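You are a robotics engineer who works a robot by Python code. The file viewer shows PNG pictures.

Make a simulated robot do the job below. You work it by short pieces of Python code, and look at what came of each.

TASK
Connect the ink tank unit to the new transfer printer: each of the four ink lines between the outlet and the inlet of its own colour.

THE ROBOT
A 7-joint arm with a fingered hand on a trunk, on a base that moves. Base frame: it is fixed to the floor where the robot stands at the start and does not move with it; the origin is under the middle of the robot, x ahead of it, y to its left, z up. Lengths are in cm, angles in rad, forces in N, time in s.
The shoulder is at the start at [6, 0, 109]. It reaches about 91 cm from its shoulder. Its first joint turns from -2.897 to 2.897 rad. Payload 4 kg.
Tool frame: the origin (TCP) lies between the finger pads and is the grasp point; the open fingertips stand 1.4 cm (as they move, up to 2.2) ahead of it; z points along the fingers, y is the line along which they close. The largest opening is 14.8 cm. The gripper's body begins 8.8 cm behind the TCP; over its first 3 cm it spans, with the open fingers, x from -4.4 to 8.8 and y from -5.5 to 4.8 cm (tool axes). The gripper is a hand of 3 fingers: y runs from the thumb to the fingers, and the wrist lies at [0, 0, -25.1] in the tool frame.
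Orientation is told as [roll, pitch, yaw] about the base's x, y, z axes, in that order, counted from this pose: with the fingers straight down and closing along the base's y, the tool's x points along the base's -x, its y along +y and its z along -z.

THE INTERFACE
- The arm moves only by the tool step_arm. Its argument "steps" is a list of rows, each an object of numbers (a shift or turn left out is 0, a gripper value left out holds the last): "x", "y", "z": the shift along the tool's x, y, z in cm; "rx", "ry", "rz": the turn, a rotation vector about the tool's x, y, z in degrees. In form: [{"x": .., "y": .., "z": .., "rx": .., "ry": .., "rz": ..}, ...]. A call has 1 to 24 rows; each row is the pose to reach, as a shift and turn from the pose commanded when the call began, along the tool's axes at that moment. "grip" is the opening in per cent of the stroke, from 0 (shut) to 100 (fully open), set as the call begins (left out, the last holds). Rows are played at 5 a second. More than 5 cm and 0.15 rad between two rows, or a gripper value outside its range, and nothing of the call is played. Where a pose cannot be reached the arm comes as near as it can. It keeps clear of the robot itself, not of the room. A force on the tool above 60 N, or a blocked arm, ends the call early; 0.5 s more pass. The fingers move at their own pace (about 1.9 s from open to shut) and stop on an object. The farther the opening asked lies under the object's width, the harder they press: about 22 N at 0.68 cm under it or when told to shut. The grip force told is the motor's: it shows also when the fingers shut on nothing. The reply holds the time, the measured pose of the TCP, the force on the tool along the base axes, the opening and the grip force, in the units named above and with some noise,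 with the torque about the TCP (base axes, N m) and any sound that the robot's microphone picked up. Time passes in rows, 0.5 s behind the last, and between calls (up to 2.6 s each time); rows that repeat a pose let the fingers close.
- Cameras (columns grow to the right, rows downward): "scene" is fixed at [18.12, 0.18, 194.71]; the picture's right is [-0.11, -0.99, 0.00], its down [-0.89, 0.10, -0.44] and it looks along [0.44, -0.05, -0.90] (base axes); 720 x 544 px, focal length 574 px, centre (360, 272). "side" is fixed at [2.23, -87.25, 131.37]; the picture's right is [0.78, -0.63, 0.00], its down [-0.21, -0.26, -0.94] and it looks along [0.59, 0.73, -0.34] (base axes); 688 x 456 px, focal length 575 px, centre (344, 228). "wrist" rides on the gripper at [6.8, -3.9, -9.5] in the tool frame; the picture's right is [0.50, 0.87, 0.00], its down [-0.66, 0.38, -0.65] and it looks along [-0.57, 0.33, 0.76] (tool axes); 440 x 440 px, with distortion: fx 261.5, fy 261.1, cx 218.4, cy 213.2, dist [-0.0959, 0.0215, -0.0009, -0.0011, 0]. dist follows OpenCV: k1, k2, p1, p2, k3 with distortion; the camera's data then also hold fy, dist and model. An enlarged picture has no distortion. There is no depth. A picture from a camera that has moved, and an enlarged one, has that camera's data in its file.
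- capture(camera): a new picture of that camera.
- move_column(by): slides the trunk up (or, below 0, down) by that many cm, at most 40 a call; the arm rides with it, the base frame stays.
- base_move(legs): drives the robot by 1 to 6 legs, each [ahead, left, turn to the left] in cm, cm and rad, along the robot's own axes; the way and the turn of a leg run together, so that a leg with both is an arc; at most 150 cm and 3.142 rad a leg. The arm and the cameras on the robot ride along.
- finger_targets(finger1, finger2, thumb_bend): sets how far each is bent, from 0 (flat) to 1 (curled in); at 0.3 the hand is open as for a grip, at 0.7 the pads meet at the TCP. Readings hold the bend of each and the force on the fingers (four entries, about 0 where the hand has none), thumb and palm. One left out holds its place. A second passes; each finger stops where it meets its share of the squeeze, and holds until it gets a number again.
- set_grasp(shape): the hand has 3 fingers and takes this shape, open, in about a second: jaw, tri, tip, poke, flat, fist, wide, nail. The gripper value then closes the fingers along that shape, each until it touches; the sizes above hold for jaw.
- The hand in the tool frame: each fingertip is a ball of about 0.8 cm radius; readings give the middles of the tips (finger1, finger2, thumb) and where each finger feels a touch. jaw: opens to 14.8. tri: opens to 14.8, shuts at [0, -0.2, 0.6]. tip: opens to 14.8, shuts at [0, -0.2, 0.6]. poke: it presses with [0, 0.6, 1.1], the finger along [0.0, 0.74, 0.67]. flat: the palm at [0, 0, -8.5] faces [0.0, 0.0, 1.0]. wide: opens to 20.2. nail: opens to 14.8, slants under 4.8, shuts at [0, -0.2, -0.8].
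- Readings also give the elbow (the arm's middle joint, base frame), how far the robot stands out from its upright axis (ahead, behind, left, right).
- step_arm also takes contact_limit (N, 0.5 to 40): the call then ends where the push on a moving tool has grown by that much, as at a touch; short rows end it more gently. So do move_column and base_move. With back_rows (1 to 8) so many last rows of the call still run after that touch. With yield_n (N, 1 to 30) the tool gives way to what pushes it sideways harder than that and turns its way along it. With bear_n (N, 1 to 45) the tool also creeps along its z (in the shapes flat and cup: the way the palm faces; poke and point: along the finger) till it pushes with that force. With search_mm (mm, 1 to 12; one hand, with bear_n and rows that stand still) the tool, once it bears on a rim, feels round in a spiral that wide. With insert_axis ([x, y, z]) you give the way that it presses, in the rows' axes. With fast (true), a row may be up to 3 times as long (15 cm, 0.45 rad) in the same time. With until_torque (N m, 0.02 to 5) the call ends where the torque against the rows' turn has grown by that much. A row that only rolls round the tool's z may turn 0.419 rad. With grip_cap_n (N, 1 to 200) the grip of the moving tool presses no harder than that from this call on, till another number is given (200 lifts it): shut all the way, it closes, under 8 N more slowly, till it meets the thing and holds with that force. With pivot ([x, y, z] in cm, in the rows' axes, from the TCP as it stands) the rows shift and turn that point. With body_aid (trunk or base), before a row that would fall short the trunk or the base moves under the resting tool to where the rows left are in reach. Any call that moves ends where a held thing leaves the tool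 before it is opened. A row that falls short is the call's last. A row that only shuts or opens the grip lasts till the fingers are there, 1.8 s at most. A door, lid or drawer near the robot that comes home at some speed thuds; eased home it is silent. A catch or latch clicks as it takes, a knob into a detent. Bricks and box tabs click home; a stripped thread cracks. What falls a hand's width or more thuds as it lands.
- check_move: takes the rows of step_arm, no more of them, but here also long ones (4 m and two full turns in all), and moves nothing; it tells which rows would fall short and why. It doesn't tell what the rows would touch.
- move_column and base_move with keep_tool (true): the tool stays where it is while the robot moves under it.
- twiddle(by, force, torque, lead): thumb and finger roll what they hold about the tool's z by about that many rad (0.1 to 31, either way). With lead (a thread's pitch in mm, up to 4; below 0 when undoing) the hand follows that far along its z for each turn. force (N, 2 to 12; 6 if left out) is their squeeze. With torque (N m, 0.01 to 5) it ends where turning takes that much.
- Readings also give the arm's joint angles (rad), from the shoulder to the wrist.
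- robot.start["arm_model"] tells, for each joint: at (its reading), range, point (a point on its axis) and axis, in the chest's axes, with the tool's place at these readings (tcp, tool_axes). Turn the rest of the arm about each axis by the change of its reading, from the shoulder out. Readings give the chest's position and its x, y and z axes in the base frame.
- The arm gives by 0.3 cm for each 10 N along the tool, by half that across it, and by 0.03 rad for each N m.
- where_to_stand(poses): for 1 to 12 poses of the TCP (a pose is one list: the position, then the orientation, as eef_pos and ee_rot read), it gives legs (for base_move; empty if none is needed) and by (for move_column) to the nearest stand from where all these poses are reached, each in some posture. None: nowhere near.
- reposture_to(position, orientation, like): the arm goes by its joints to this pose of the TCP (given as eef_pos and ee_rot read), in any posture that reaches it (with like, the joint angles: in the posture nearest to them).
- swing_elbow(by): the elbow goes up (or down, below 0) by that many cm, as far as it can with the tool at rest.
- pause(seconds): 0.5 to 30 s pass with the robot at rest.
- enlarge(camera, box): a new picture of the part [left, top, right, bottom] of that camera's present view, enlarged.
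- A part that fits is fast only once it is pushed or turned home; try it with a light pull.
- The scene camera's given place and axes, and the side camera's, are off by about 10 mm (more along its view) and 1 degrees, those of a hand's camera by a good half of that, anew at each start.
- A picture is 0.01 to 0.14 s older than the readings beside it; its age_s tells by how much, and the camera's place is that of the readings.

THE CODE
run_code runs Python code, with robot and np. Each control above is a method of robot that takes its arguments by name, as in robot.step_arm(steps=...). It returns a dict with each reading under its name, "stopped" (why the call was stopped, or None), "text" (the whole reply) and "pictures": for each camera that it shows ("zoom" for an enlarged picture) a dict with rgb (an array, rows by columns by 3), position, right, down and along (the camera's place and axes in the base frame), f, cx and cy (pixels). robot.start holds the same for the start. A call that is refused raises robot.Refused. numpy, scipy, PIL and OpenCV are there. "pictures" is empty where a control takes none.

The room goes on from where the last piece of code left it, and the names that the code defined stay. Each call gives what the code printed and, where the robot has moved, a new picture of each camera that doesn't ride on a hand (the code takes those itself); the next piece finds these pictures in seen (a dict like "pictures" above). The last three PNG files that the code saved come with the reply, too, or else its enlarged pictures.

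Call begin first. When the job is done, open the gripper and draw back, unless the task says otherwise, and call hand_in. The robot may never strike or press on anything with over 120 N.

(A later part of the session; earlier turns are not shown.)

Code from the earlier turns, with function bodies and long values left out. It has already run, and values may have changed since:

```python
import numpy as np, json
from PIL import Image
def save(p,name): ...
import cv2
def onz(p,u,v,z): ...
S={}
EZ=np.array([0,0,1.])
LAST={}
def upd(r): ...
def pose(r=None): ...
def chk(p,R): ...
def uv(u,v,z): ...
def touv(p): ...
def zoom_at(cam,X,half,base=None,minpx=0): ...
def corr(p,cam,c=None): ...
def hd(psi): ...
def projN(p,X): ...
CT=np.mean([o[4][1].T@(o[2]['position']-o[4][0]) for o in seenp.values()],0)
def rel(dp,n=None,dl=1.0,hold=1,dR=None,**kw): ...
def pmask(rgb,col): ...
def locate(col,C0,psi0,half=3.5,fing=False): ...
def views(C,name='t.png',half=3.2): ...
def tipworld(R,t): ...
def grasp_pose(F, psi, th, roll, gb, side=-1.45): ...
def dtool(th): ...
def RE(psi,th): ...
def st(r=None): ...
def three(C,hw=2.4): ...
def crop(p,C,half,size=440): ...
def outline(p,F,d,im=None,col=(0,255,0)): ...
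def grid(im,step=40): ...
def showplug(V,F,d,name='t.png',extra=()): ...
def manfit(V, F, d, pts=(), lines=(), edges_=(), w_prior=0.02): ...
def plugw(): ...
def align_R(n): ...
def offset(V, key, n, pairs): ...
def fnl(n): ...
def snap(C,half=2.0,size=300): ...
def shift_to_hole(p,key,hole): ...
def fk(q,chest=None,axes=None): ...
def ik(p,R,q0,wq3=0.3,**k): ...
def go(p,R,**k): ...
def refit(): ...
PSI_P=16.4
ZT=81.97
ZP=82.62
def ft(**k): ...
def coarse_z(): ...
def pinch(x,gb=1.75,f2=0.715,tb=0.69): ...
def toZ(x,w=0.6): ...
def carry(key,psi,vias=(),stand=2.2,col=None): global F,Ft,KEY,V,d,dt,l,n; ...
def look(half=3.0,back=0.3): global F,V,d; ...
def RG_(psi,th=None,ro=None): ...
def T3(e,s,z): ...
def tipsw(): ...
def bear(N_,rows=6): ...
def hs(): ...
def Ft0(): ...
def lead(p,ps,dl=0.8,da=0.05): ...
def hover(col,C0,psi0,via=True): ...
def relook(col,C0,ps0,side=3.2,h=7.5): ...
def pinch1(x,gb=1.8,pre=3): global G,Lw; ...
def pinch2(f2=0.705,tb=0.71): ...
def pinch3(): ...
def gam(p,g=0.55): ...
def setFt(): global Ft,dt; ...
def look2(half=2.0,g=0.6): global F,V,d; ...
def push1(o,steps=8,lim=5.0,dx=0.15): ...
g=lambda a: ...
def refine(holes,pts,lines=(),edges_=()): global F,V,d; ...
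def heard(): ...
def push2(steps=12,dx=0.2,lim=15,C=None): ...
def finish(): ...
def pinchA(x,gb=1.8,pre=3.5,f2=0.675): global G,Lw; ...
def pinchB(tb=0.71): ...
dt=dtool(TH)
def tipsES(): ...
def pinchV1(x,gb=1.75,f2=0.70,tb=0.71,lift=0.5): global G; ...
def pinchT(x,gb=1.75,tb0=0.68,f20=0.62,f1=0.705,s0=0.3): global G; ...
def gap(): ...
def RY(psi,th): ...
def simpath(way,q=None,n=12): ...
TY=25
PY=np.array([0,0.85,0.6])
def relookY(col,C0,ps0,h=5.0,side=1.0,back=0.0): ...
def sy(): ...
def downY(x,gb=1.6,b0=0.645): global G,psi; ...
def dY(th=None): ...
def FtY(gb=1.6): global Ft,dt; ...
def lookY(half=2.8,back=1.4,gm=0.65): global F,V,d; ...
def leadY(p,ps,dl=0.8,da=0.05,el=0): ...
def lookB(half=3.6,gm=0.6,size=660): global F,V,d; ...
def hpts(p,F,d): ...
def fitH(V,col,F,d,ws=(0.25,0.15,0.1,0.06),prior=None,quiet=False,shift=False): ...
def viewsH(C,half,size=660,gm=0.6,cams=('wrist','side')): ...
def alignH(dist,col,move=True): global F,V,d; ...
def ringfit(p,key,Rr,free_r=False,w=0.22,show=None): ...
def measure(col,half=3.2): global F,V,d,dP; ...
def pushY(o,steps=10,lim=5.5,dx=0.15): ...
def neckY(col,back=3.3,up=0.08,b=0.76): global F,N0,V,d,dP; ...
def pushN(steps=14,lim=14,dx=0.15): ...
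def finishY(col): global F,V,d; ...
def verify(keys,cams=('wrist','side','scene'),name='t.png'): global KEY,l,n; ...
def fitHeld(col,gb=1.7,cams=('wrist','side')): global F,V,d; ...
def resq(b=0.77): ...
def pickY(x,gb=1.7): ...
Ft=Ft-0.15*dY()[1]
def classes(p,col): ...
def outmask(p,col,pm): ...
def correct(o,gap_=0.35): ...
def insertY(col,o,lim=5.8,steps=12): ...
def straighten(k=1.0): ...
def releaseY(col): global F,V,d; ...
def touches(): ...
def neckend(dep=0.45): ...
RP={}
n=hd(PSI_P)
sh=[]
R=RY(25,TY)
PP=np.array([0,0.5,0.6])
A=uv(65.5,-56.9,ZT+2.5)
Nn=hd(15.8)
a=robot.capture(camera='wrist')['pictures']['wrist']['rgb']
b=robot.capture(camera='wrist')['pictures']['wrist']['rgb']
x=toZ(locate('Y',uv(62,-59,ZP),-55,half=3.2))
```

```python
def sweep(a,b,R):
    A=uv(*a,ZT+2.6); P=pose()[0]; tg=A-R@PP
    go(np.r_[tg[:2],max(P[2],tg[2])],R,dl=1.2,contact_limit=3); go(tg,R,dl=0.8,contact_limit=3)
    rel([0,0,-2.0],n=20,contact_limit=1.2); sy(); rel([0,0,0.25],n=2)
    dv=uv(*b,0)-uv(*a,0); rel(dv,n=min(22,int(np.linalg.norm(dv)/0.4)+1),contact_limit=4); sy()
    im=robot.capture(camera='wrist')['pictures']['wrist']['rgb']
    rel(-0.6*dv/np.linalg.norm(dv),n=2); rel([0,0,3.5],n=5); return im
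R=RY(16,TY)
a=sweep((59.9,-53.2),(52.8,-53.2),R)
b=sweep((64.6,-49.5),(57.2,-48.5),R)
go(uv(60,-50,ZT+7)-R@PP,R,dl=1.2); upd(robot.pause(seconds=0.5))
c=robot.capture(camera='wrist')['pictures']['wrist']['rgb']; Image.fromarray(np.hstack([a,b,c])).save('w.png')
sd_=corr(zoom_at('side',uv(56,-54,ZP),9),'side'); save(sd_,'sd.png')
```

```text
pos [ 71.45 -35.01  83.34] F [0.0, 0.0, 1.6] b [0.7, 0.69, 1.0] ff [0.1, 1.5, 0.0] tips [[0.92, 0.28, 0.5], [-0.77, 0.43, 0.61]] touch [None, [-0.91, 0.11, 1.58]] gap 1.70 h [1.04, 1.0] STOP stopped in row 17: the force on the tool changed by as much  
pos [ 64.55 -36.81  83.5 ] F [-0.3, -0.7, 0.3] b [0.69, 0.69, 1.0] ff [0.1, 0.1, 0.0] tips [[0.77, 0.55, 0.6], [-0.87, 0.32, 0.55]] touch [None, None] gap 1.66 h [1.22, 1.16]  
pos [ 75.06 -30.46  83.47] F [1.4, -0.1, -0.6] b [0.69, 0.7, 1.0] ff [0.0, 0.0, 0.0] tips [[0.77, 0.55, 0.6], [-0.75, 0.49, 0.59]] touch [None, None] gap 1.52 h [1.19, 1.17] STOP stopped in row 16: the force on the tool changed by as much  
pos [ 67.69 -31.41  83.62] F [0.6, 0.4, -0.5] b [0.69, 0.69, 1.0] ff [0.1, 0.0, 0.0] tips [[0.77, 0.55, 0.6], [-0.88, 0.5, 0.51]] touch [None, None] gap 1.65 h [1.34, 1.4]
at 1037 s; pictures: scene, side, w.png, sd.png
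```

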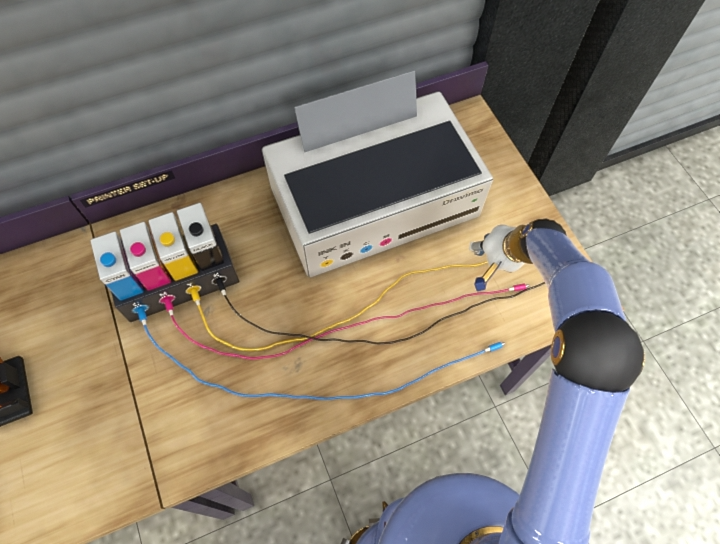

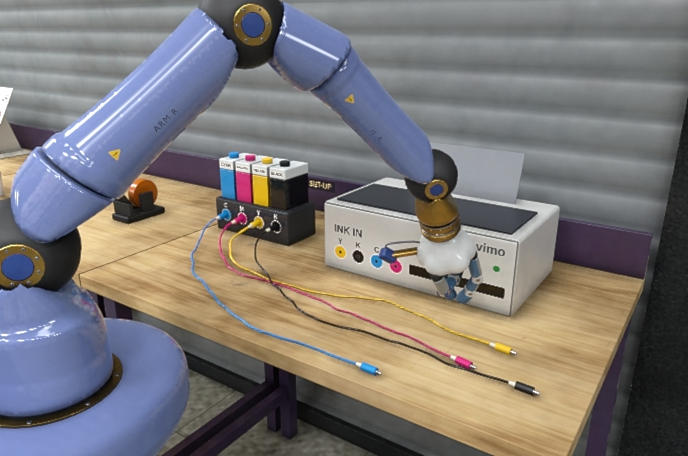

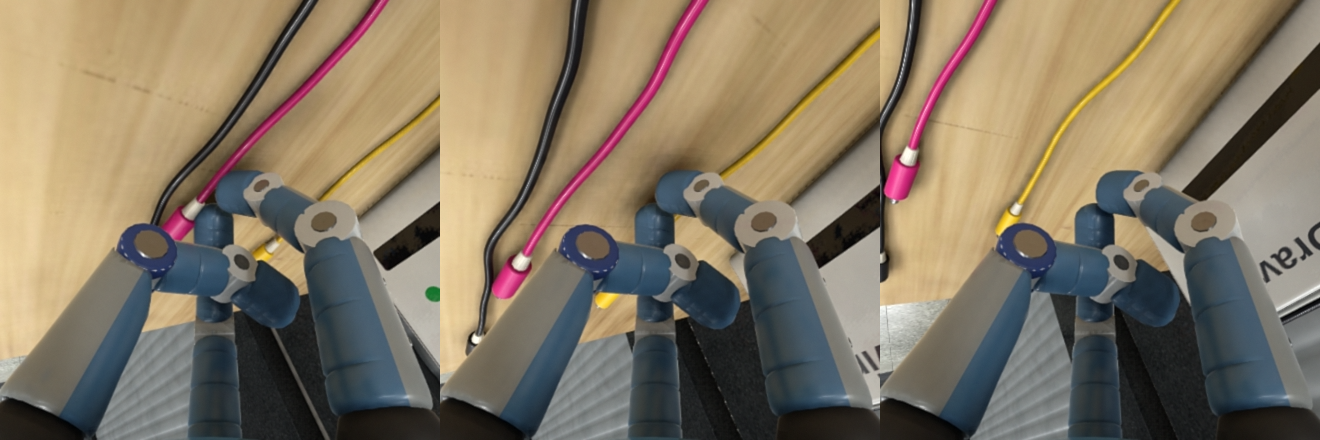

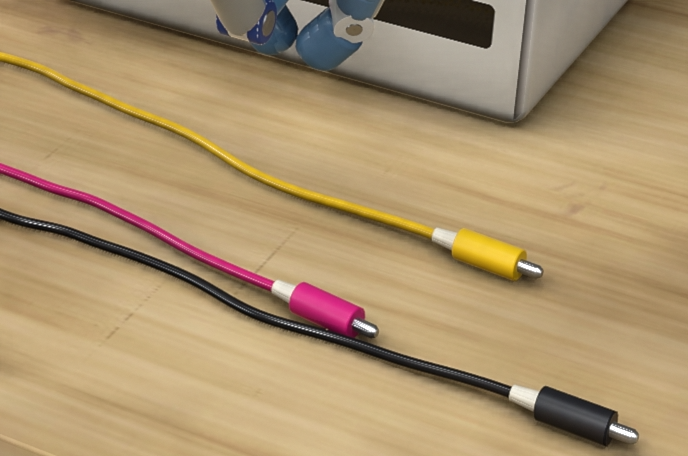

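```python
def fromside(p,a,b):
    A=onz(p,*a,ZP); B=onz(p,*b,ZP); ps=np.degrees(np.arctan2(*(A-B)[1::-1])); C=(A+B)/2; print(touv(C),round(ps,1)); return C,ps
RP['Y']=fromside(sd_,(521,266),(455,244)); RP['M']=fromside(sd_,(357,322),(296,297)); RP['K']=fromside(sd_,(611,428),(540,405))
def clearance(p,R):
    pts=np.array([CT+[a,b,c] for a in(-2,2) for b in(-1.7,1.7) for c in(-1.7,1.7)]+[[4.7,2.7,-3.8],[-4.7,2.7,-3.8],[0,4.8,-9],[4.4,2.5,-9],[-4.4,2.5,-9],[0,3.8,-4]])
    W=np.array([touv(p+R@q) for q in pts]); return round(70.3-W[:,0].max(),1)
C0,ps0=RP['Y']; R=RY(ps0,TY)
print('clear',clearance(C0-R@PY,R),chk(C0+5*EZ-R@PY,R),chk(C0-R@PY,R))
```

```text
[ 58.94 -59.25  82.62] -75.8
[ 51.62 -55.7   82.62] -79.9
[ 50.35 -65.66  82.62] -71.8
clear 2.3 every row is in reach
fingertips at the last pose, as now bent (base frame): [[73.6, -40.5, 87.5], [71.9, -40.9, 87.5], [72.8, -40.8, 92.7]] every row is in reach
fingertips at the last pose, as now bent (base frame): [[73.6, -40.5, 82.5], [71.9, -40.9, 82.5], [72.8, -40.8, 87.7]]
at 1037 s; pictures: scene, side
```

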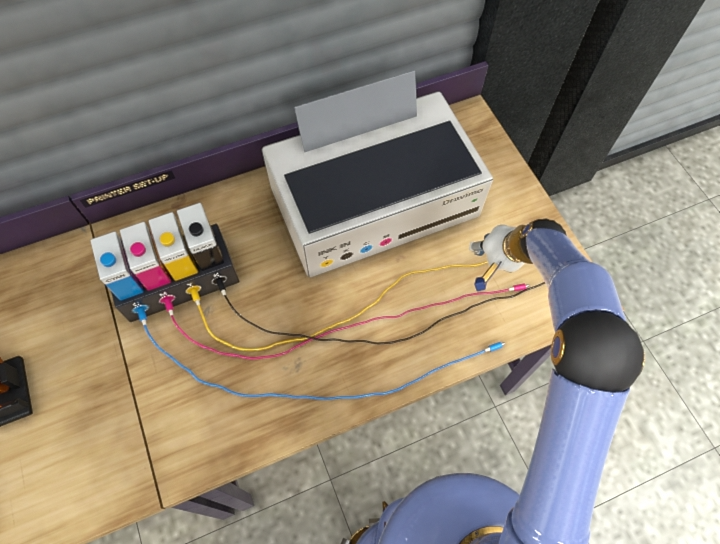

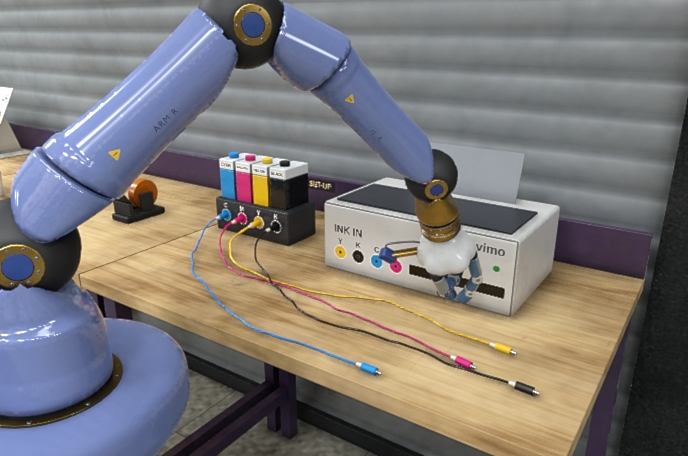

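```python
ft(finger1=0.62,finger2=0.62)
go(uv(56.5,-55,ZT+8),RY(-30,TY),dl=1.5,da=0.08); go(uv(57,-57,ZT+8),RY(ps0,TY),dl=1.5,da=0.08); print(LAST['joint angles'],LAST['elbow'])
x=relookY('Y',C0,ps0,h=4.5,side=-0.3,back=0.8); print(LAST['joint angles'],clearance(x[:3]-1.7*hd(x[3])-RY(x[3],TY)@PY,RY(x[3],TY)))
```

```text
[-0.375, 1.093, -0.951, 1.3, 0.532, 0.874, 0.878] [40.99, -13.2, 122.72]
plug Y [ 73.19 -42.02  82.78 -79.04   0.  ] iou 0.81 sd [0.01 0.02 0.02 0.19 0.  ]
front at [ 58.89 -60.51  82.62]
[-0.332, 1.175, -0.923, 1.187, 0.545, 0.89, 0.918] 1.7
at 1046 s; pictures: scene, side, w.png, loc.png
```

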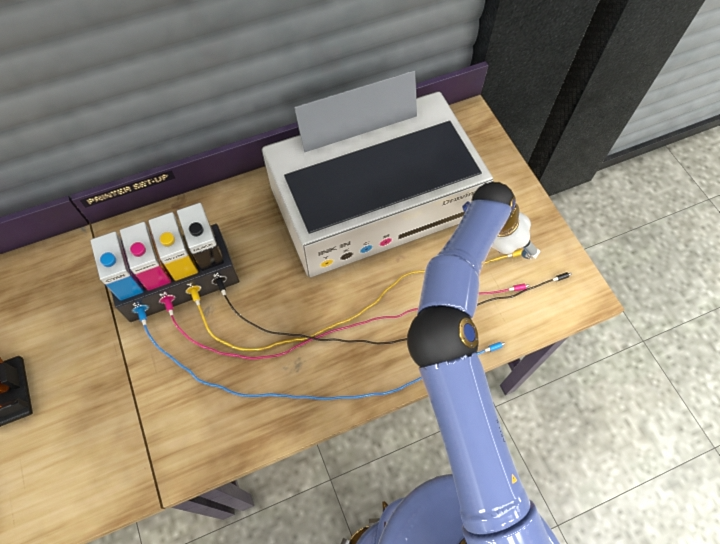

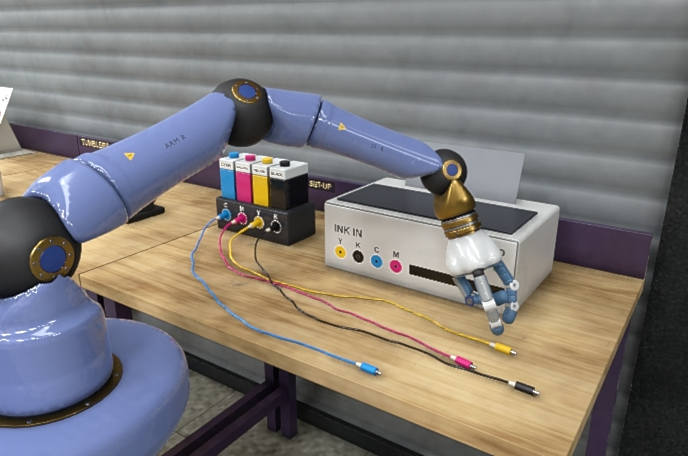

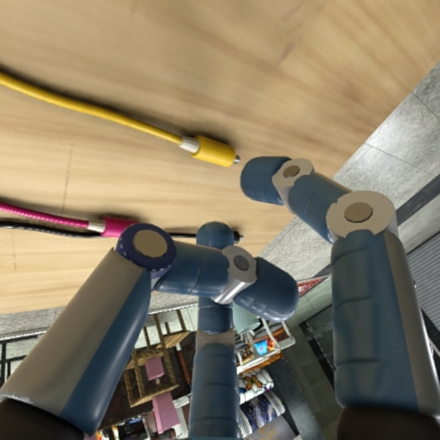

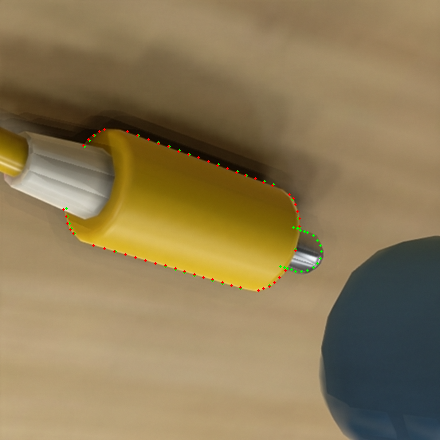

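```python
x2=x.copy(); G0=x[:3]-1.7*hd(x[3]); x2[3]=x[3]+2.5; x2[:3]=G0+1.7*hd(x2[3])
pickY(x2); fitHeld('Y')
```

```text
pose error 0.38 0.22
pos [ 72.67 -39.42  83.95] F [0.3, 0.29, -0.16] b [0.64, 0.64, 0.99] ff [0.0, 0.0, 0.0] tips [[1.64, 0.97, 0.67], [-1.75, 0.9, 0.64]] touch [None, None] gap 3.39 h [1.78, 1.79]  
pos [ 72.67 -39.26  83.23] F [-0.1, -0.5, 0.7] b [0.64, 0.64, 1.0] ff [0.0, 0.7, 0.1] tips [[1.75, 1.0, 0.45], [-1.64, 1.01, 0.63]] touch [None, [-1.86, 0.48, 1.51]] gap 3.39 h [1.27, 1.12] STOP stopped in row 16: the force on the tool changed by as much  
pos [ 72.54 -39.33  83.34] F [1.4, -0.97, 5.63] b [0.68, 0.65, 1.0] ff [6.6, 4.0, 0.0] tips [[1.01, 0.62, 0.73], [-1.36, 0.75, 0.76]] touch [[0.84, 0.33, 1.18], [-1.04, 0.65, 1.15]] gap 2.37 h [0.98, 1.0]  
pos [ 72.55 -39.4   83.66] F [0.18, -0.13, -0.07] b [0.69, 0.65, 1.0] ff [2.4, 2.4, 0.0] tips [[0.93, 0.27, 0.6], [-1.36, 0.61, 0.86]] touch [[0.39, 0.27, 0.85], [-0.76, 0.54, 0.97]] gap 2.33 h [1.26, 1.17]  
pos [ 72.55 -39.33  83.56] F [-0.4, 0.5, 0.4] b [0.69, 0.65, 1.0] ff [2.7, 2.8, 0.0] tips [[0.93, 0.27, 0.6], [-1.36, 0.61, 0.86]] touch [[0.29, 0.24, 0.91], [-0.84, 0.47, 0.88]] gap 2.33 h [1.16, 1.07] STOP stopped in row 4: the force on the tool changed by as much a 
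pos [ 72.54 -39.34  83.58] F [0.45, -0.52, 0.99] b [0.7, 0.67, 1.0] ff [6.6, 6.8, 0.0] tips [[0.94, 0.08, 0.49], [-1.29, 0.37, 0.68]] touch [[0.42, 0.09, 0.75], [-0.82, 0.3, 0.9]] gap 2.26 h [1.2, 1.16]  
pos [ 72.51 -39.34  84.02] F [0.23, 0.06, -0.3] b [0.7, 0.67, 1.0] ff [6.4, 6.1, 0.0] tips [[0.94, 0.08, 0.49], [-1.29, 0.37, 0.68]] touch [[0.37, 0.13, 0.85], [-0.86, 0.23, 0.87]] gap 2.26 h [1.64, 1.59]  
fitH [ 73.12 -41.54  83.03 -67.57  -0.51] sd [0.01 0.01 0.01 0.28 0.2 ] n [32, 23] pin tip (ahead,left,up) [-11.55 -41.8   -3.44]
Ft [0.07 1.64 1.87] [0.15 0.89 0.43]
at 1062 s; pictures: scene, side, t.png, loc.png
```

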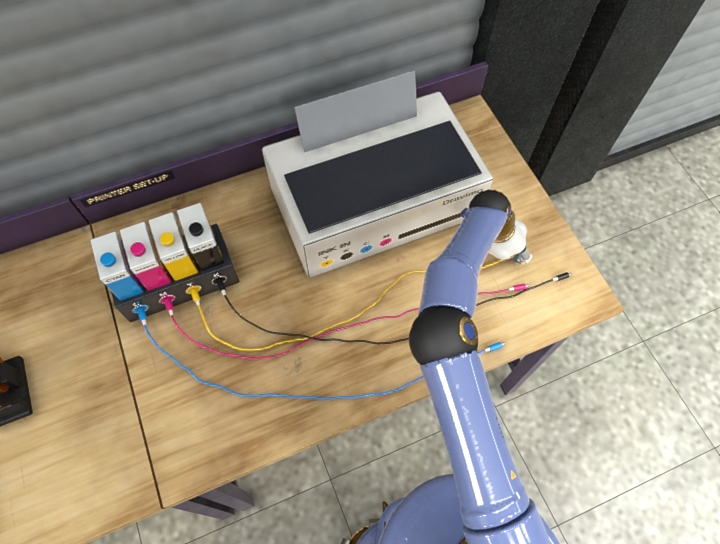

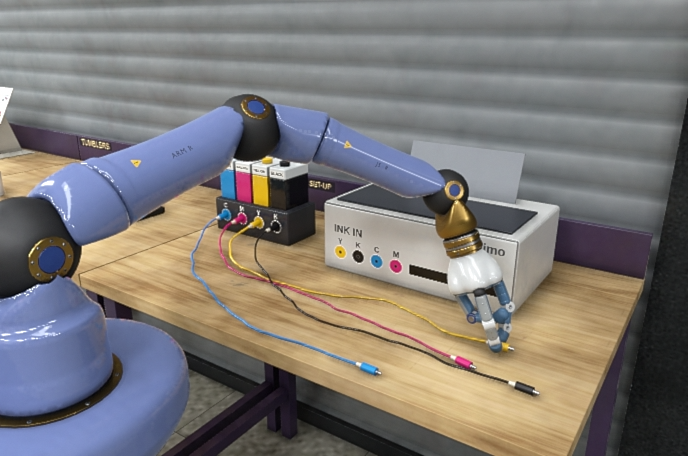

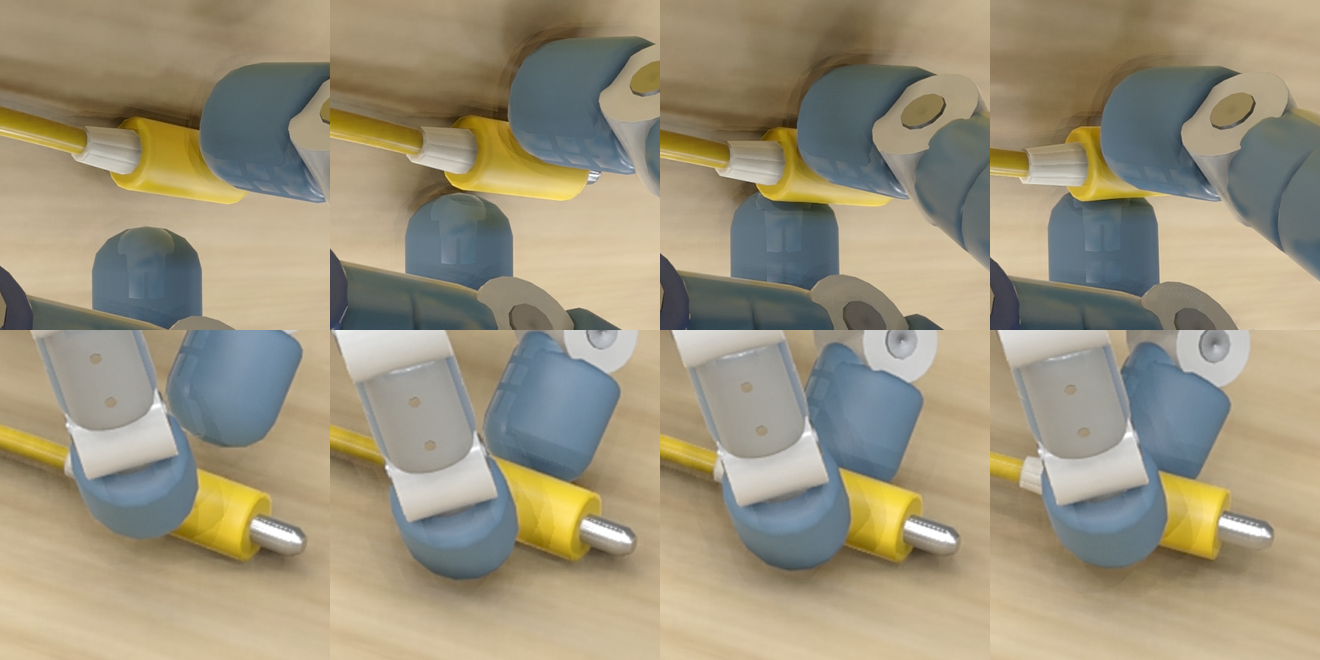

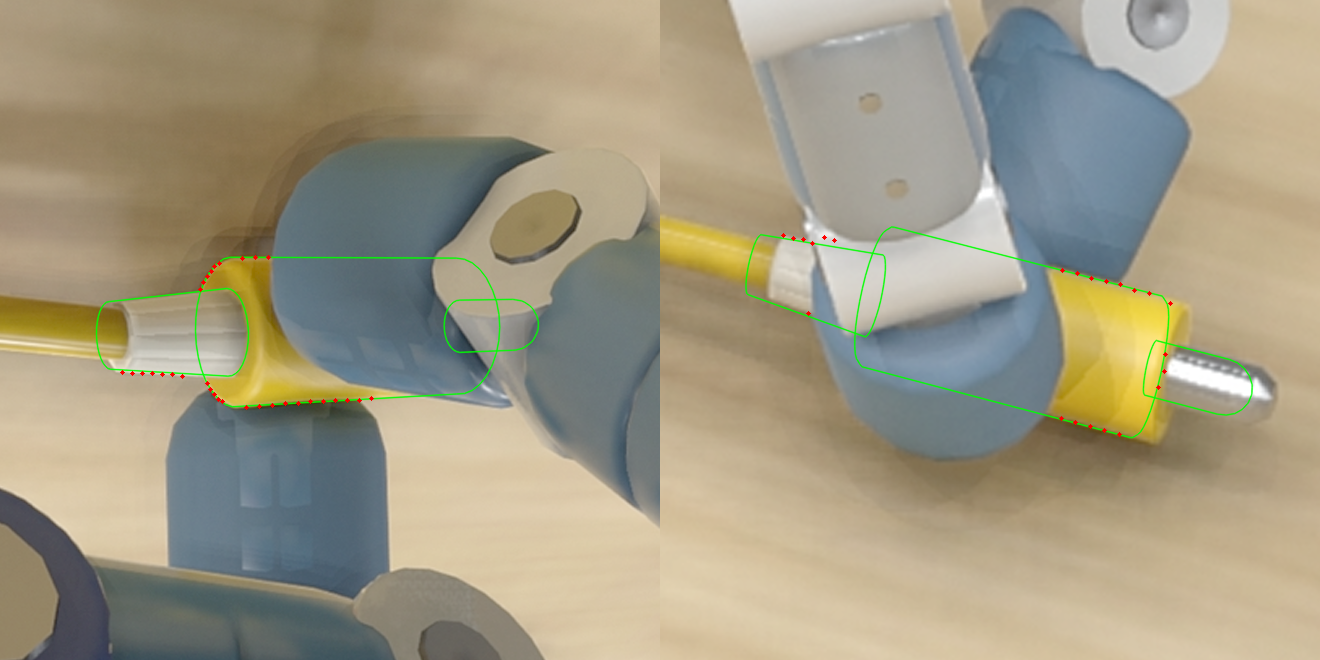

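```python
def leadP(u_,v_,ps,z=None,dl=0.6):
    z=ZP+0.8 if z is None else z
    yaw=np.degrees(np.arctan2(dt[0],np.hypot(dt[1],dt[2]))); R=RY(ps-yaw,TY); p=uv(u_,v_,z)-R@Ft
    c=clearance(p,R)
    if c<1.0: raise RuntimeError('too near the printer %s'%c)
    leadY(uv(u_,v_,z),ps-yaw,dl=dl); print(LAST['joint angles'],c)
leadP(59.5,-58,-45); leadP(62,-53,-20); leadP(64,-46,0); leadP(65,-39,12)
```

```text
STOPPED stopped in row 9: the held thing left the tool; the commanded pose is now the measured one
Traceback (most recent call last):
  File "code156", line 7, in <module>
    leadP(59.5,-58,-45); leadP(62,-53,-20); leadP(64,-46,0); leadP(65,-39,12)
    ~~~~~^^^^^^^^^^^^^^
  File "code156", line 6, in leadP
    leadY(uv(u_,v_,z),ps-yaw,dl=dl); print(LAST['joint angles'],c)
    ~~~~~^^^^^^^^^^^^^^^^^^^^^^^^^^
  File "code113", line 3, in leadY
    R=RY(ps,TY+el); go(p-R@Ft,R,dl=dl,da=da); sy()
                    ~~^^^^^^^^^^^^^^^^^^^^^^
  File "code52", line 7, in go
    if r['stopped']: raise RuntimeError(r['stopped'])
                     ^^^^^^^^^^^^^^^^^^^^^^^^^^^^^^^^
RuntimeError: stopped in row 9: the held thing left the tool; the commanded pose is now the measured one
at 1064 s; pictures: scene, side
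```

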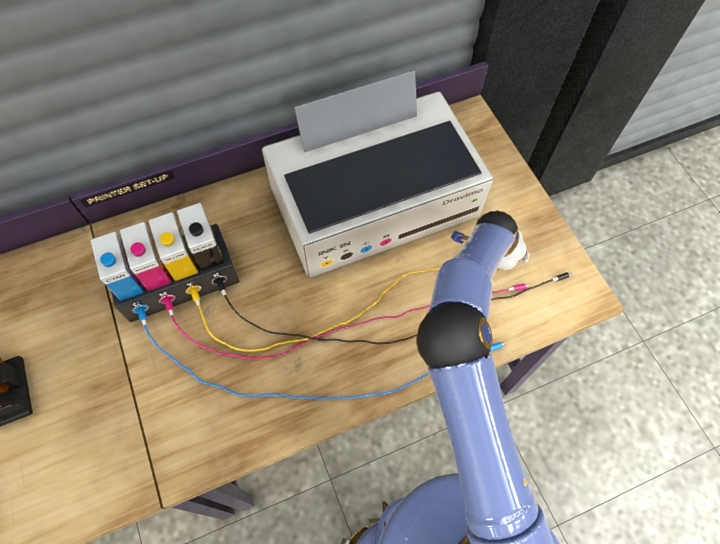

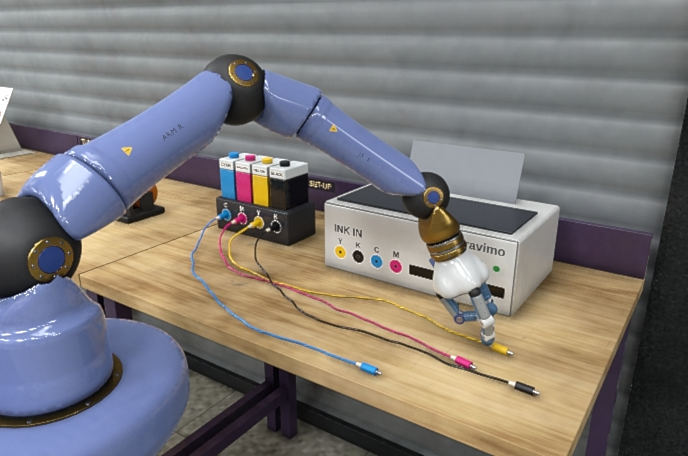

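```python
sy(); rel(2.0*EZ,n=3); ft(finger1=0.62,finger2=0.62)
sd_=corr(zoom_at('side',uv(58,-58,ZP),5),'side'); save(sd_,'sd.png')
x=toZ(locate('Y',uv(59,-59,ZP),-70,half=3.5)); print(touv(x[:3]),x[3]); save(robot.capture(camera='wrist')['pictures']['wrist'],'w.png')
```

```text
pos [ 71.77 -37.68  84.21] F [-0.7, -0.8, -0.6] b [0.72, 0.71, 1.0] ff [0.1, 0.0, 0.0] tips [[0.38, 0.04, 0.28], [-0.73, 0.24, 0.53]] touch [None, None] gap 1.16 h [2.0, 1.86] STOP stopped in row 9: the held thing left the tool; the commande 
plug Y [ 72.76 -41.8   82.59 -81.7    0.  ] iou 0.71 sd [0.   0.04 0.03 0.14 0.  ]
[ 58.64 -60.    82.62] -81.70359774720592
at 1067 s; pictures: scene, side, sd.png, loc.png, w.png
```

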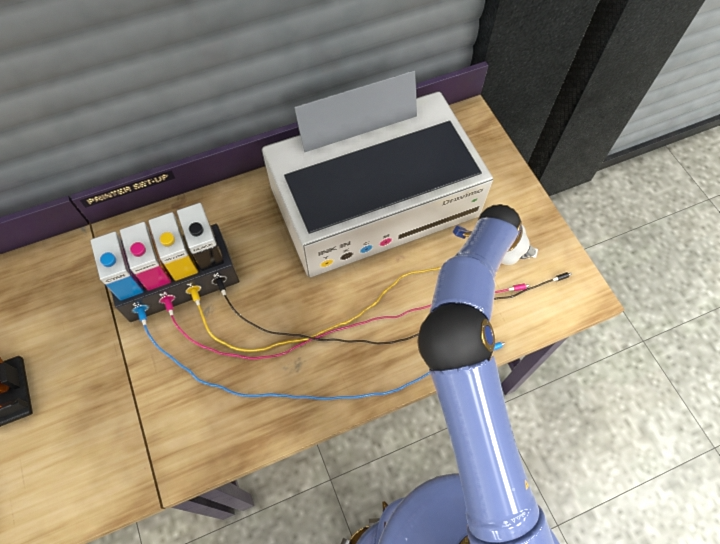

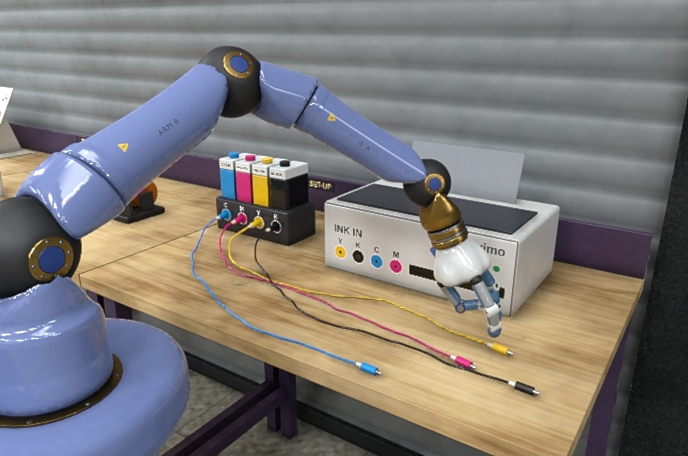

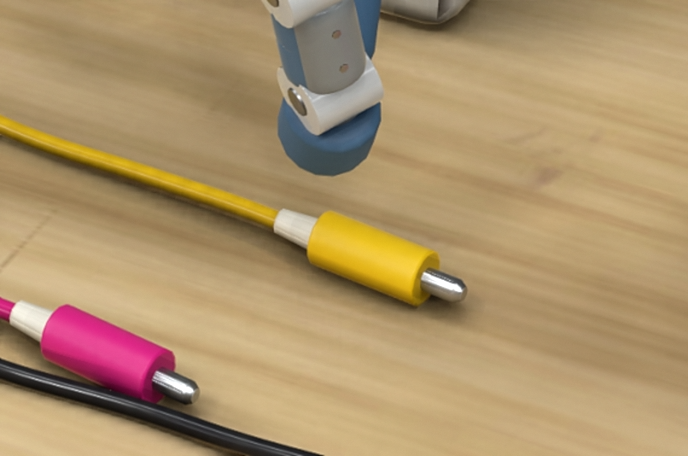

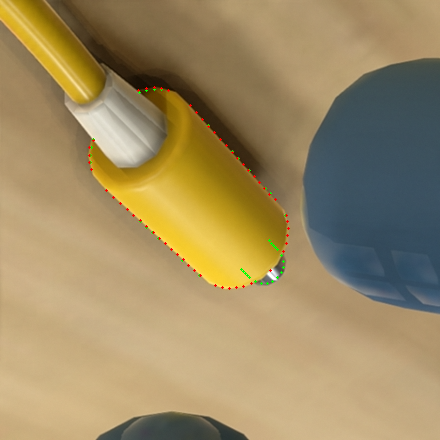

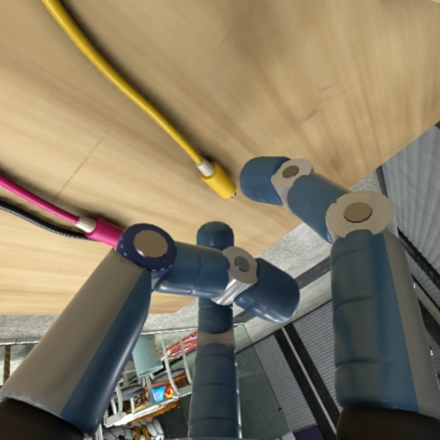

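```python
x2=x.copy(); G0=x[:3]-1.25*hd(x[3]); x2[3]=x[3]+3; x2[:3]=G0+1.25*hd(x2[3])
print(clearance(G0-RY(x2[3],TY)@PY,RY(x2[3],TY)))
pickY(x2,gb=1.25); fitHeld('Y',gb=1.4)
F,d=plugw(); p0=touv(F); ps_=np.degrees(np.arctan2(d[1],d[0])); print(p0,ps_)
for t in np.linspace(0,1,7)[1:]:
    leadP(p0[0]+t*(61-p0[0]),p0[1]+t*(-58.5-p0[1]),ps_+t*(-45-ps_),z=ZP+0.5)
```

```text
2.0
pose error 0.31 0.4
pos [ 72.29 -39.4   83.91] F [0.08, -0.52, 0.15] b [0.64, 0.64, 0.99] ff [0.0, 0.0, 0.1] tips [[1.61, 0.87, 0.53], [-1.56, 0.94, 0.59]] touch [None, None] gap 3.17 h [1.84, 1.8]  
pos [ 72.31 -39.43  83.24] F [-0.3, 0.2, 1.6] b [0.64, 0.64, 1.0] ff [0.0, 1.4, 0.0] tips [[1.62, 1.05, 0.58], [-1.6, 1.02, 0.63]] touch [None, [-1.73, 0.48, 1.62]] gap 3.22 h [1.2, 1.13] STOP stopped in row 13: the force on the tool changed by as much  
pos [ 72.43 -39.47  83.38] F [1.0, -1.45, 6.68] b [0.67, 0.65, 1.0] ff [6.8, 3.9, 0.0] tips [[0.99, 0.56, 0.74], [-1.38, 0.7, 0.8]] touch [[0.84, 0.27, 1.35], [-0.97, 0.54, 1.22]] gap 2.37 h [0.99, 0.98]  
pos [ 72.28 -39.54  83.68] F [0.19, 0.16, -0.37] b [0.68, 0.65, 1.0] ff [2.3, 2.3, 0.0] tips [[1.02, 0.39, 0.69], [-1.38, 0.68, 0.83]] touch [[0.42, 0.32, 0.92], [-0.73, 0.46, 0.86]] gap 2.42 h [1.25, 1.24]  
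pos [ 72.33 -39.5   83.59] F [-0.3, 0.1, 0.9] b [0.68, 0.65, 1.0] ff [2.7, 2.8, 0.0] tips [[0.85, 0.42, 0.72], [-1.38, 0.68, 0.83]] touch [[0.44, 0.27, 0.98], [-0.75, 0.5, 0.93]] gap 2.25 h [1.15, 1.15] STOP stopped in row 5: the force on the tool changed by as much a 
pos [ 72.32 -39.52  83.63] F [-0.34, -0.69, 2.31] b [0.7, 0.68, 1.0] ff [5.4, 7.0, 0.0] tips [[0.84, 0.09, 0.63], [-1.09, 0.44, 0.55]] touch [[0.5, 0.12, 0.85], [-0.67, 0.26, 0.69]] gap 1.96 h [1.13, 1.35]  
pos [ 72.34 -39.42  84.1 ] F [-0.23, -0.26, -0.34] b [0.7, 0.68, 1.0] ff [5.1, 5.5, 0.1] tips [[0.87, 0.08, 0.44], [-1.09, 0.44, 0.55]] touch [[0.35, 0.23, 1.01], [-0.6, 0.31, 0.68]] gap 2.00 h [1.77, 1.82]  
pos [ 72.26 -39.56  83.7 ] F [0.0, 0.2, 0.8] b [0.7, 0.68, 1.0] ff [5.3, 5.9, 0.0] tips [[0.87, 0.08, 0.44], [-1.09, 0.44, 0.55]] touch [[0.43, 0.26, 1.0], [-0.63, 0.22, 0.74]] gap 2.00 h [1.37, 1.42] STOP stopped in row 9: the force on the tool changed by as much a 
pos [ 72.27 -39.55  83.7 ] F [0.01, -0.7, 1.04] b [0.7, 0.69, 1.0] ff [7.9, 8.6, 0.0] tips [[0.96, -0.07, 0.51], [-1.09, 0.29, 0.56]] touch [[0.45, 0.08, 0.94], [-0.63, 0.25, 0.86]] gap 2.08 h [1.24, 1.34]  
pos [ 72.28 -39.42  84.09] F [0.25, -0.03, -0.35] b [0.7, 0.69, 1.0] ff [7.8, 8.1, 0.0] tips [[0.96, -0.07, 0.51], [-1.09, 0.29, 0.56]] touch [[0.4, 0.1, 1.01], [-0.67, 0.34, 0.86]] gap 2.08 h [1.63, 1.73]  
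fitH [ 72.6  -41.09  83.07 -75.34   0.58] sd [0.01 0.01 0.01 0.26 0.18] n [39, 24] pin tip (ahead,left,up) [-12.04 -41.23  -3.39]
Ft [-0.02  1.1   1.65] [0.06 0.91 0.42]
[ 58.67 -59.3   83.07] -75.34434522367603
pos [ 72.55 -39.3   84.19] F [0.5, 0.3, 0.1] b [0.7, 0.69, 1.0] ff [7.8, 8.1, 0.0] tips [[0.96, -0.07, 0.51], [-1.09, 0.29, 0.56]] touch [[0.49, 0.15, 1.03], [-0.64, 0.3, 0.72]] gap 2.08 h [1.73, 1.83]  
[-0.298, 1.204, -0.857, 1.185, 0.524, 0.822, 0.909] 2.6
pos [ 72.74 -39.05  84.08] F [0.1, 0.0, 0.1] b [0.7, 0.69, 1.0] ff [7.8, 8.1, 0.0] tips [[0.96, -0.07, 0.51], [-1.09, 0.29, 0.56]] touch [[0.43, 0.15, 0.93], [-0.61, 0.25, 0.79]] gap 2.08 h [1.62, 1.73]  
[-0.304, 1.175, -0.827, 1.234, 0.515, 0.75, 0.819] 2.9
pos [ 72.78 -38.78  84.19] F [-1.5, -0.7, -0.5] b [0.7, 0.69, 1.0] ff [7.9, 8.0, 0.0] tips [[0.96, -0.07, 0.51], [-1.09, 0.29, 0.56]] touch [[0.52, 0.09, 1.04], [-0.66, 0.29, 0.74]] gap 2.08 h [1.73, 1.83]  
[-0.295, 1.136, -0.785, 1.283, 0.508, 0.688, 0.712] 3.2
pos [ 73.2  -38.7   84.15] F [0.0, 0.6, 0.0] b [0.7, 0.69, 1.0] ff [8.0, 8.1, 0.0] tips [[0.96, -0.07, 0.51], [-1.09, 0.29, 0.56]] touch [[0.52, 0.08, 1.0], [-0.66, 0.31, 0.85]] gap 2.08 h [1.69, 1.8]  
[-0.276, 1.115, -0.747, 1.302, 0.501, 0.644, 0.625] 3.6
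pos [ 73.17 -38.53  84.09] F [-0.5, -0.2, 0.0] b [0.7, 0.69, 1.0] ff [7.9, 8.1, 0.0] tips [[0.96, -0.07, 0.51], [-1.09, 0.29, 0.56]] touch [[0.48, 0.11, 0.95], [-0.61, 0.3, 0.8]] gap 2.08 h [1.63, 1.74]  
[-0.257, 1.082, -0.702, 1.339, 0.492, 0.59, 0.525] 4.0
pos [ 73.52 -38.34  84.24] F [1.4, 0.0, 0.4] b [0.7, 0.69, 1.0] ff [7.9, 8.1, 0.0] tips [[0.96, -0.07, 0.51], [-1.09, 0.29, 0.56]] touch [[0.53, 0.17, 0.99], [-0.6, 0.27, 0.77]] gap 2.08 h [1.78, 1.89]  
[-0.227, 1.056, -0.651, 1.356, 0.482, 0.55, 0.426] 4.5
at 1094 s; pictures: scene, side, t.png, loc.png
```

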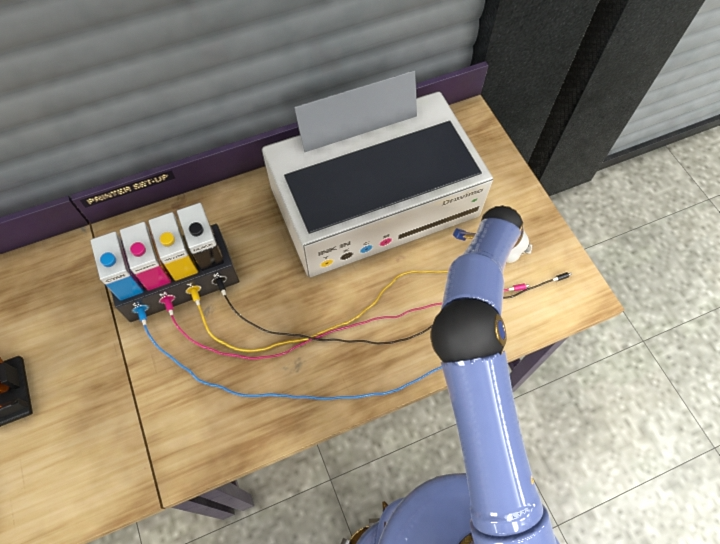

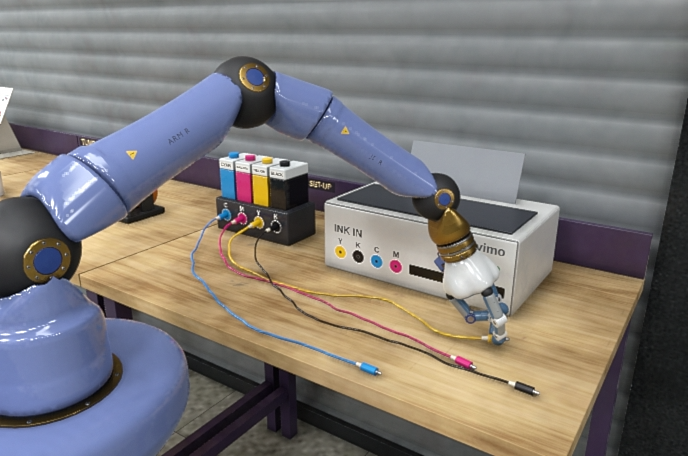

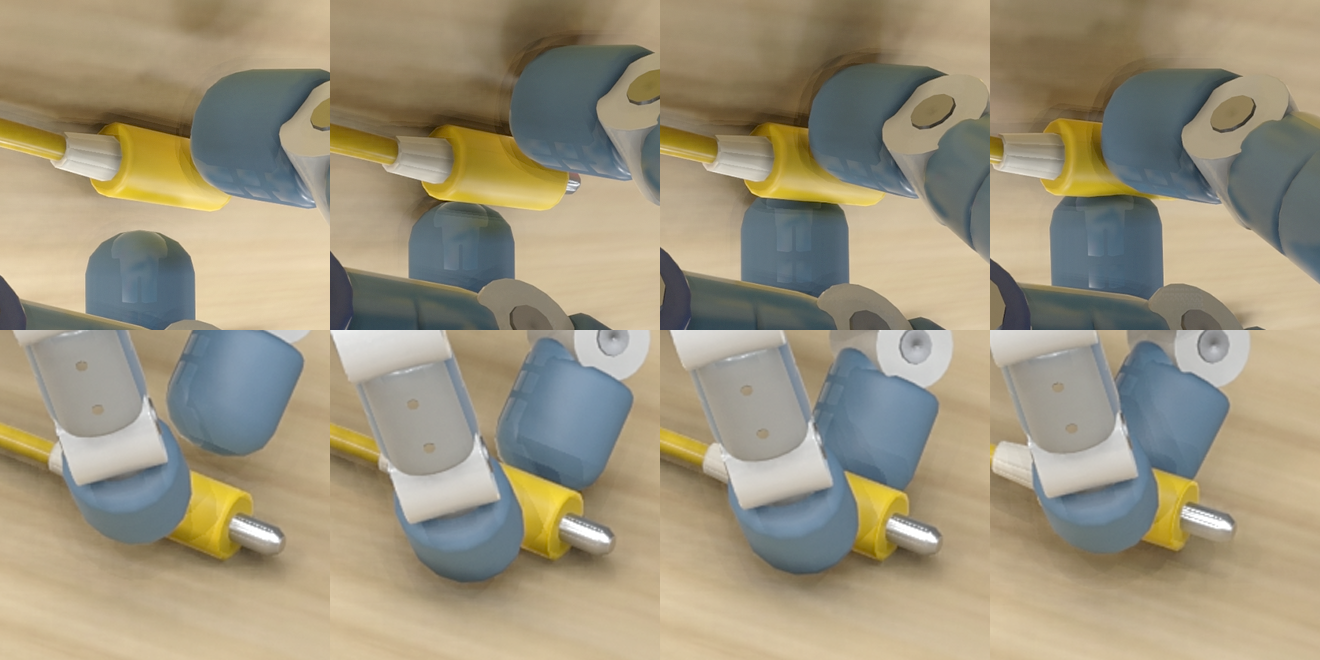

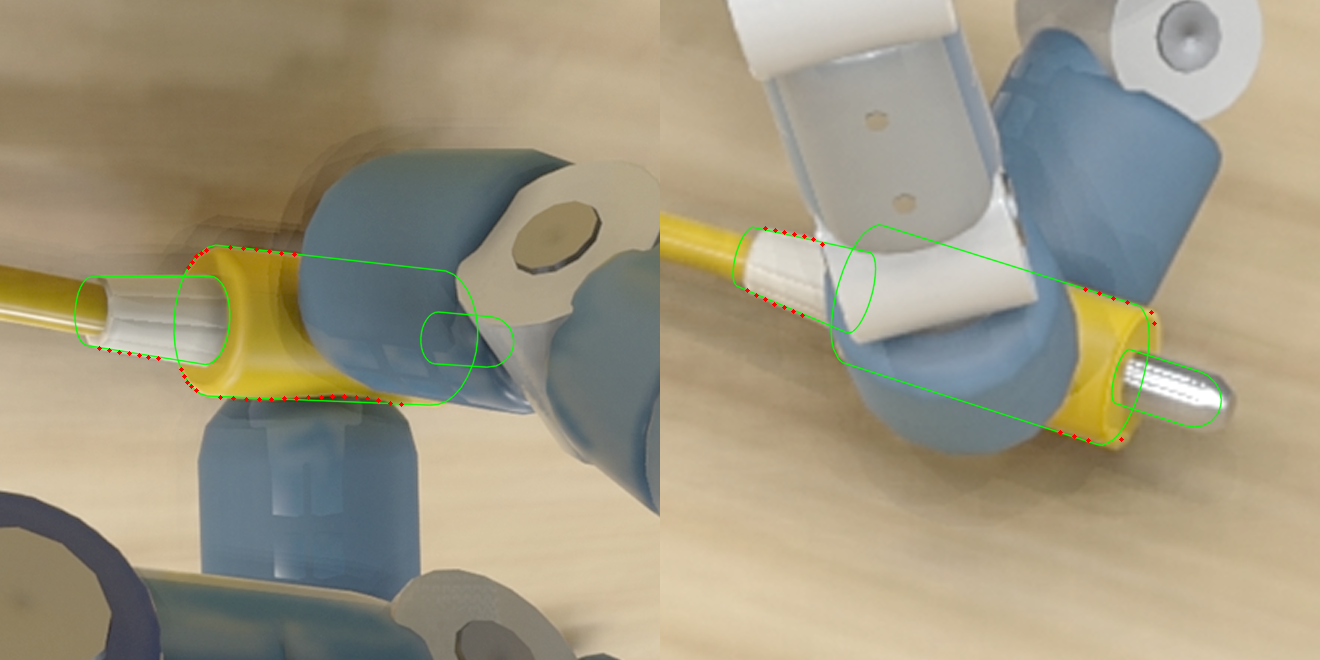

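```python
leadP(62.5,-54,-22,z=ZP+0.7); leadP(64,-47,0,z=ZP+0.8); leadP(65,-39,12,z=ZP+0.9)
```

```text
pos [ 73.36 -34.23  84.38] F [-0.3, -0.9, -0.1] b [0.7, 0.69, 1.0] ff [7.9, 8.2, 0.1] tips [[0.96, -0.07, 0.51], [-1.09, 0.29, 0.56]] touch [[0.49, 0.13, 1.03], [-0.57, 0.19, 0.85]] gap 2.08 h [1.92, 2.02]  
[-0.101, 0.909, -0.384, 1.503, 0.421, 0.377, -0.003] 5.3
pos [ 72.6  -27.88  84.37] F [-0.1, -0.3, 0.1] b [0.7, 0.69, 1.0] ff [7.9, 8.1, 0.0] tips [[0.96, -0.07, 0.51], [-1.09, 0.29, 0.56]] touch [[0.48, 0.06, 0.99], [-0.61, 0.25, 0.73]] gap 2.08 h [1.91, 2.01]  
[0.038, 0.826, -0.103, 1.607, 0.34, 0.286, -0.346] 5.6
pos [ 71.44 -19.99  84.63] F [-0.2, -0.9, -0.3] b [0.7, 0.69, 1.0] ff [7.9, 8.1, 0.1] tips [[0.96, -0.07, 0.51], [-1.01, 0.34, 0.48]] touch [[0.5, 0.07, 0.99], [-0.51, 0.16, 0.78]] gap 2.01 h [2.17, 2.36]  
[-0.016, 0.791, -0.019, 1.66, 0.293, 0.276, -0.41] 5.2
at 1102 s; pictures: scene, side
```

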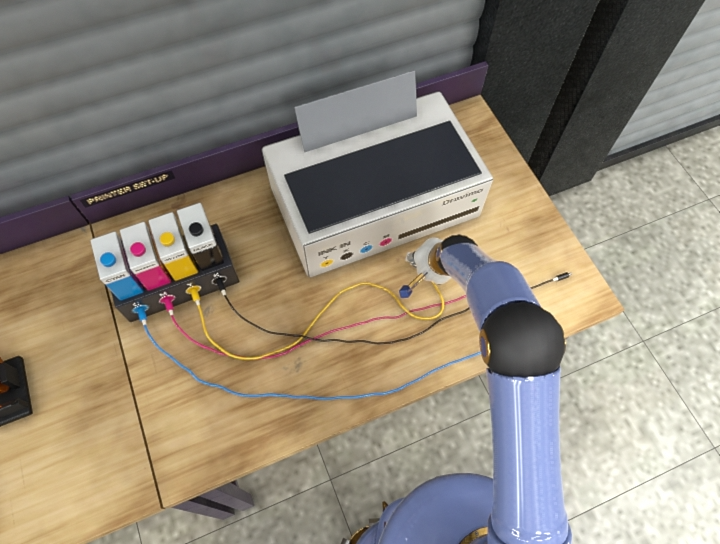

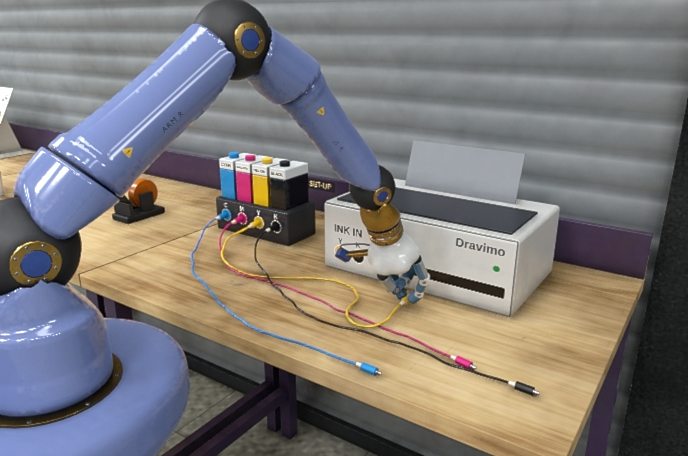

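```python
leadP(62,-45,-10,z=ZP+1.0); leadP(55,-51,-45,z=ZP+1.5); leadP(46,-54,-80,z=ZP+1.6)
```

```text
pos [ 70.39 -25.95  84.74] F [0.2, -0.1, 0.3] b [0.7, 0.69, 1.0] ff [8.1, 8.2, 0.0] tips [[0.96, -0.07, 0.51], [-1.01, 0.34, 0.48]] touch [[0.51, 0.1, 0.97], [-0.52, 0.15, 0.78]] gap 2.01 h [2.28, 2.48]  
[-0.162, 0.787, -0.272, 1.71, 0.382, 0.251, -0.115] 6.8
pos [ 65.74 -32.98  85.21] F [-0.8, -0.6, -0.2] b [0.7, 0.69, 1.0] ff [8.3, 8.3, 0.0] tips [[0.96, -0.07, 0.51], [-1.01, 0.34, 0.48]] touch [[0.51, 0.13, 0.94], [-0.49, 0.29, 0.92]] gap 2.01 h [2.75, 2.95]  
[-0.457, 0.881, -0.717, 1.768, 0.56, 0.375, 0.374] 10.5
pose error 0.31 0.33
pos [ 58.64 -37.53  85.08] F [-1.0, -0.1, 0.2] b [0.7, 0.69, 1.0] ff [8.2, 8.3, 0.0] tips [[0.96, -0.07, 0.51], [-1.01, 0.34, 0.48]] touch [[0.52, 0.13, 0.97], [-0.47, 0.21, 0.92]] gap 2.01 h [2.62, 2.82]  
[-0.572, 1.004, -0.972, 1.81, 0.637, 0.611, 0.86] 13.9
at 1111 s; pictures: scene, side
```

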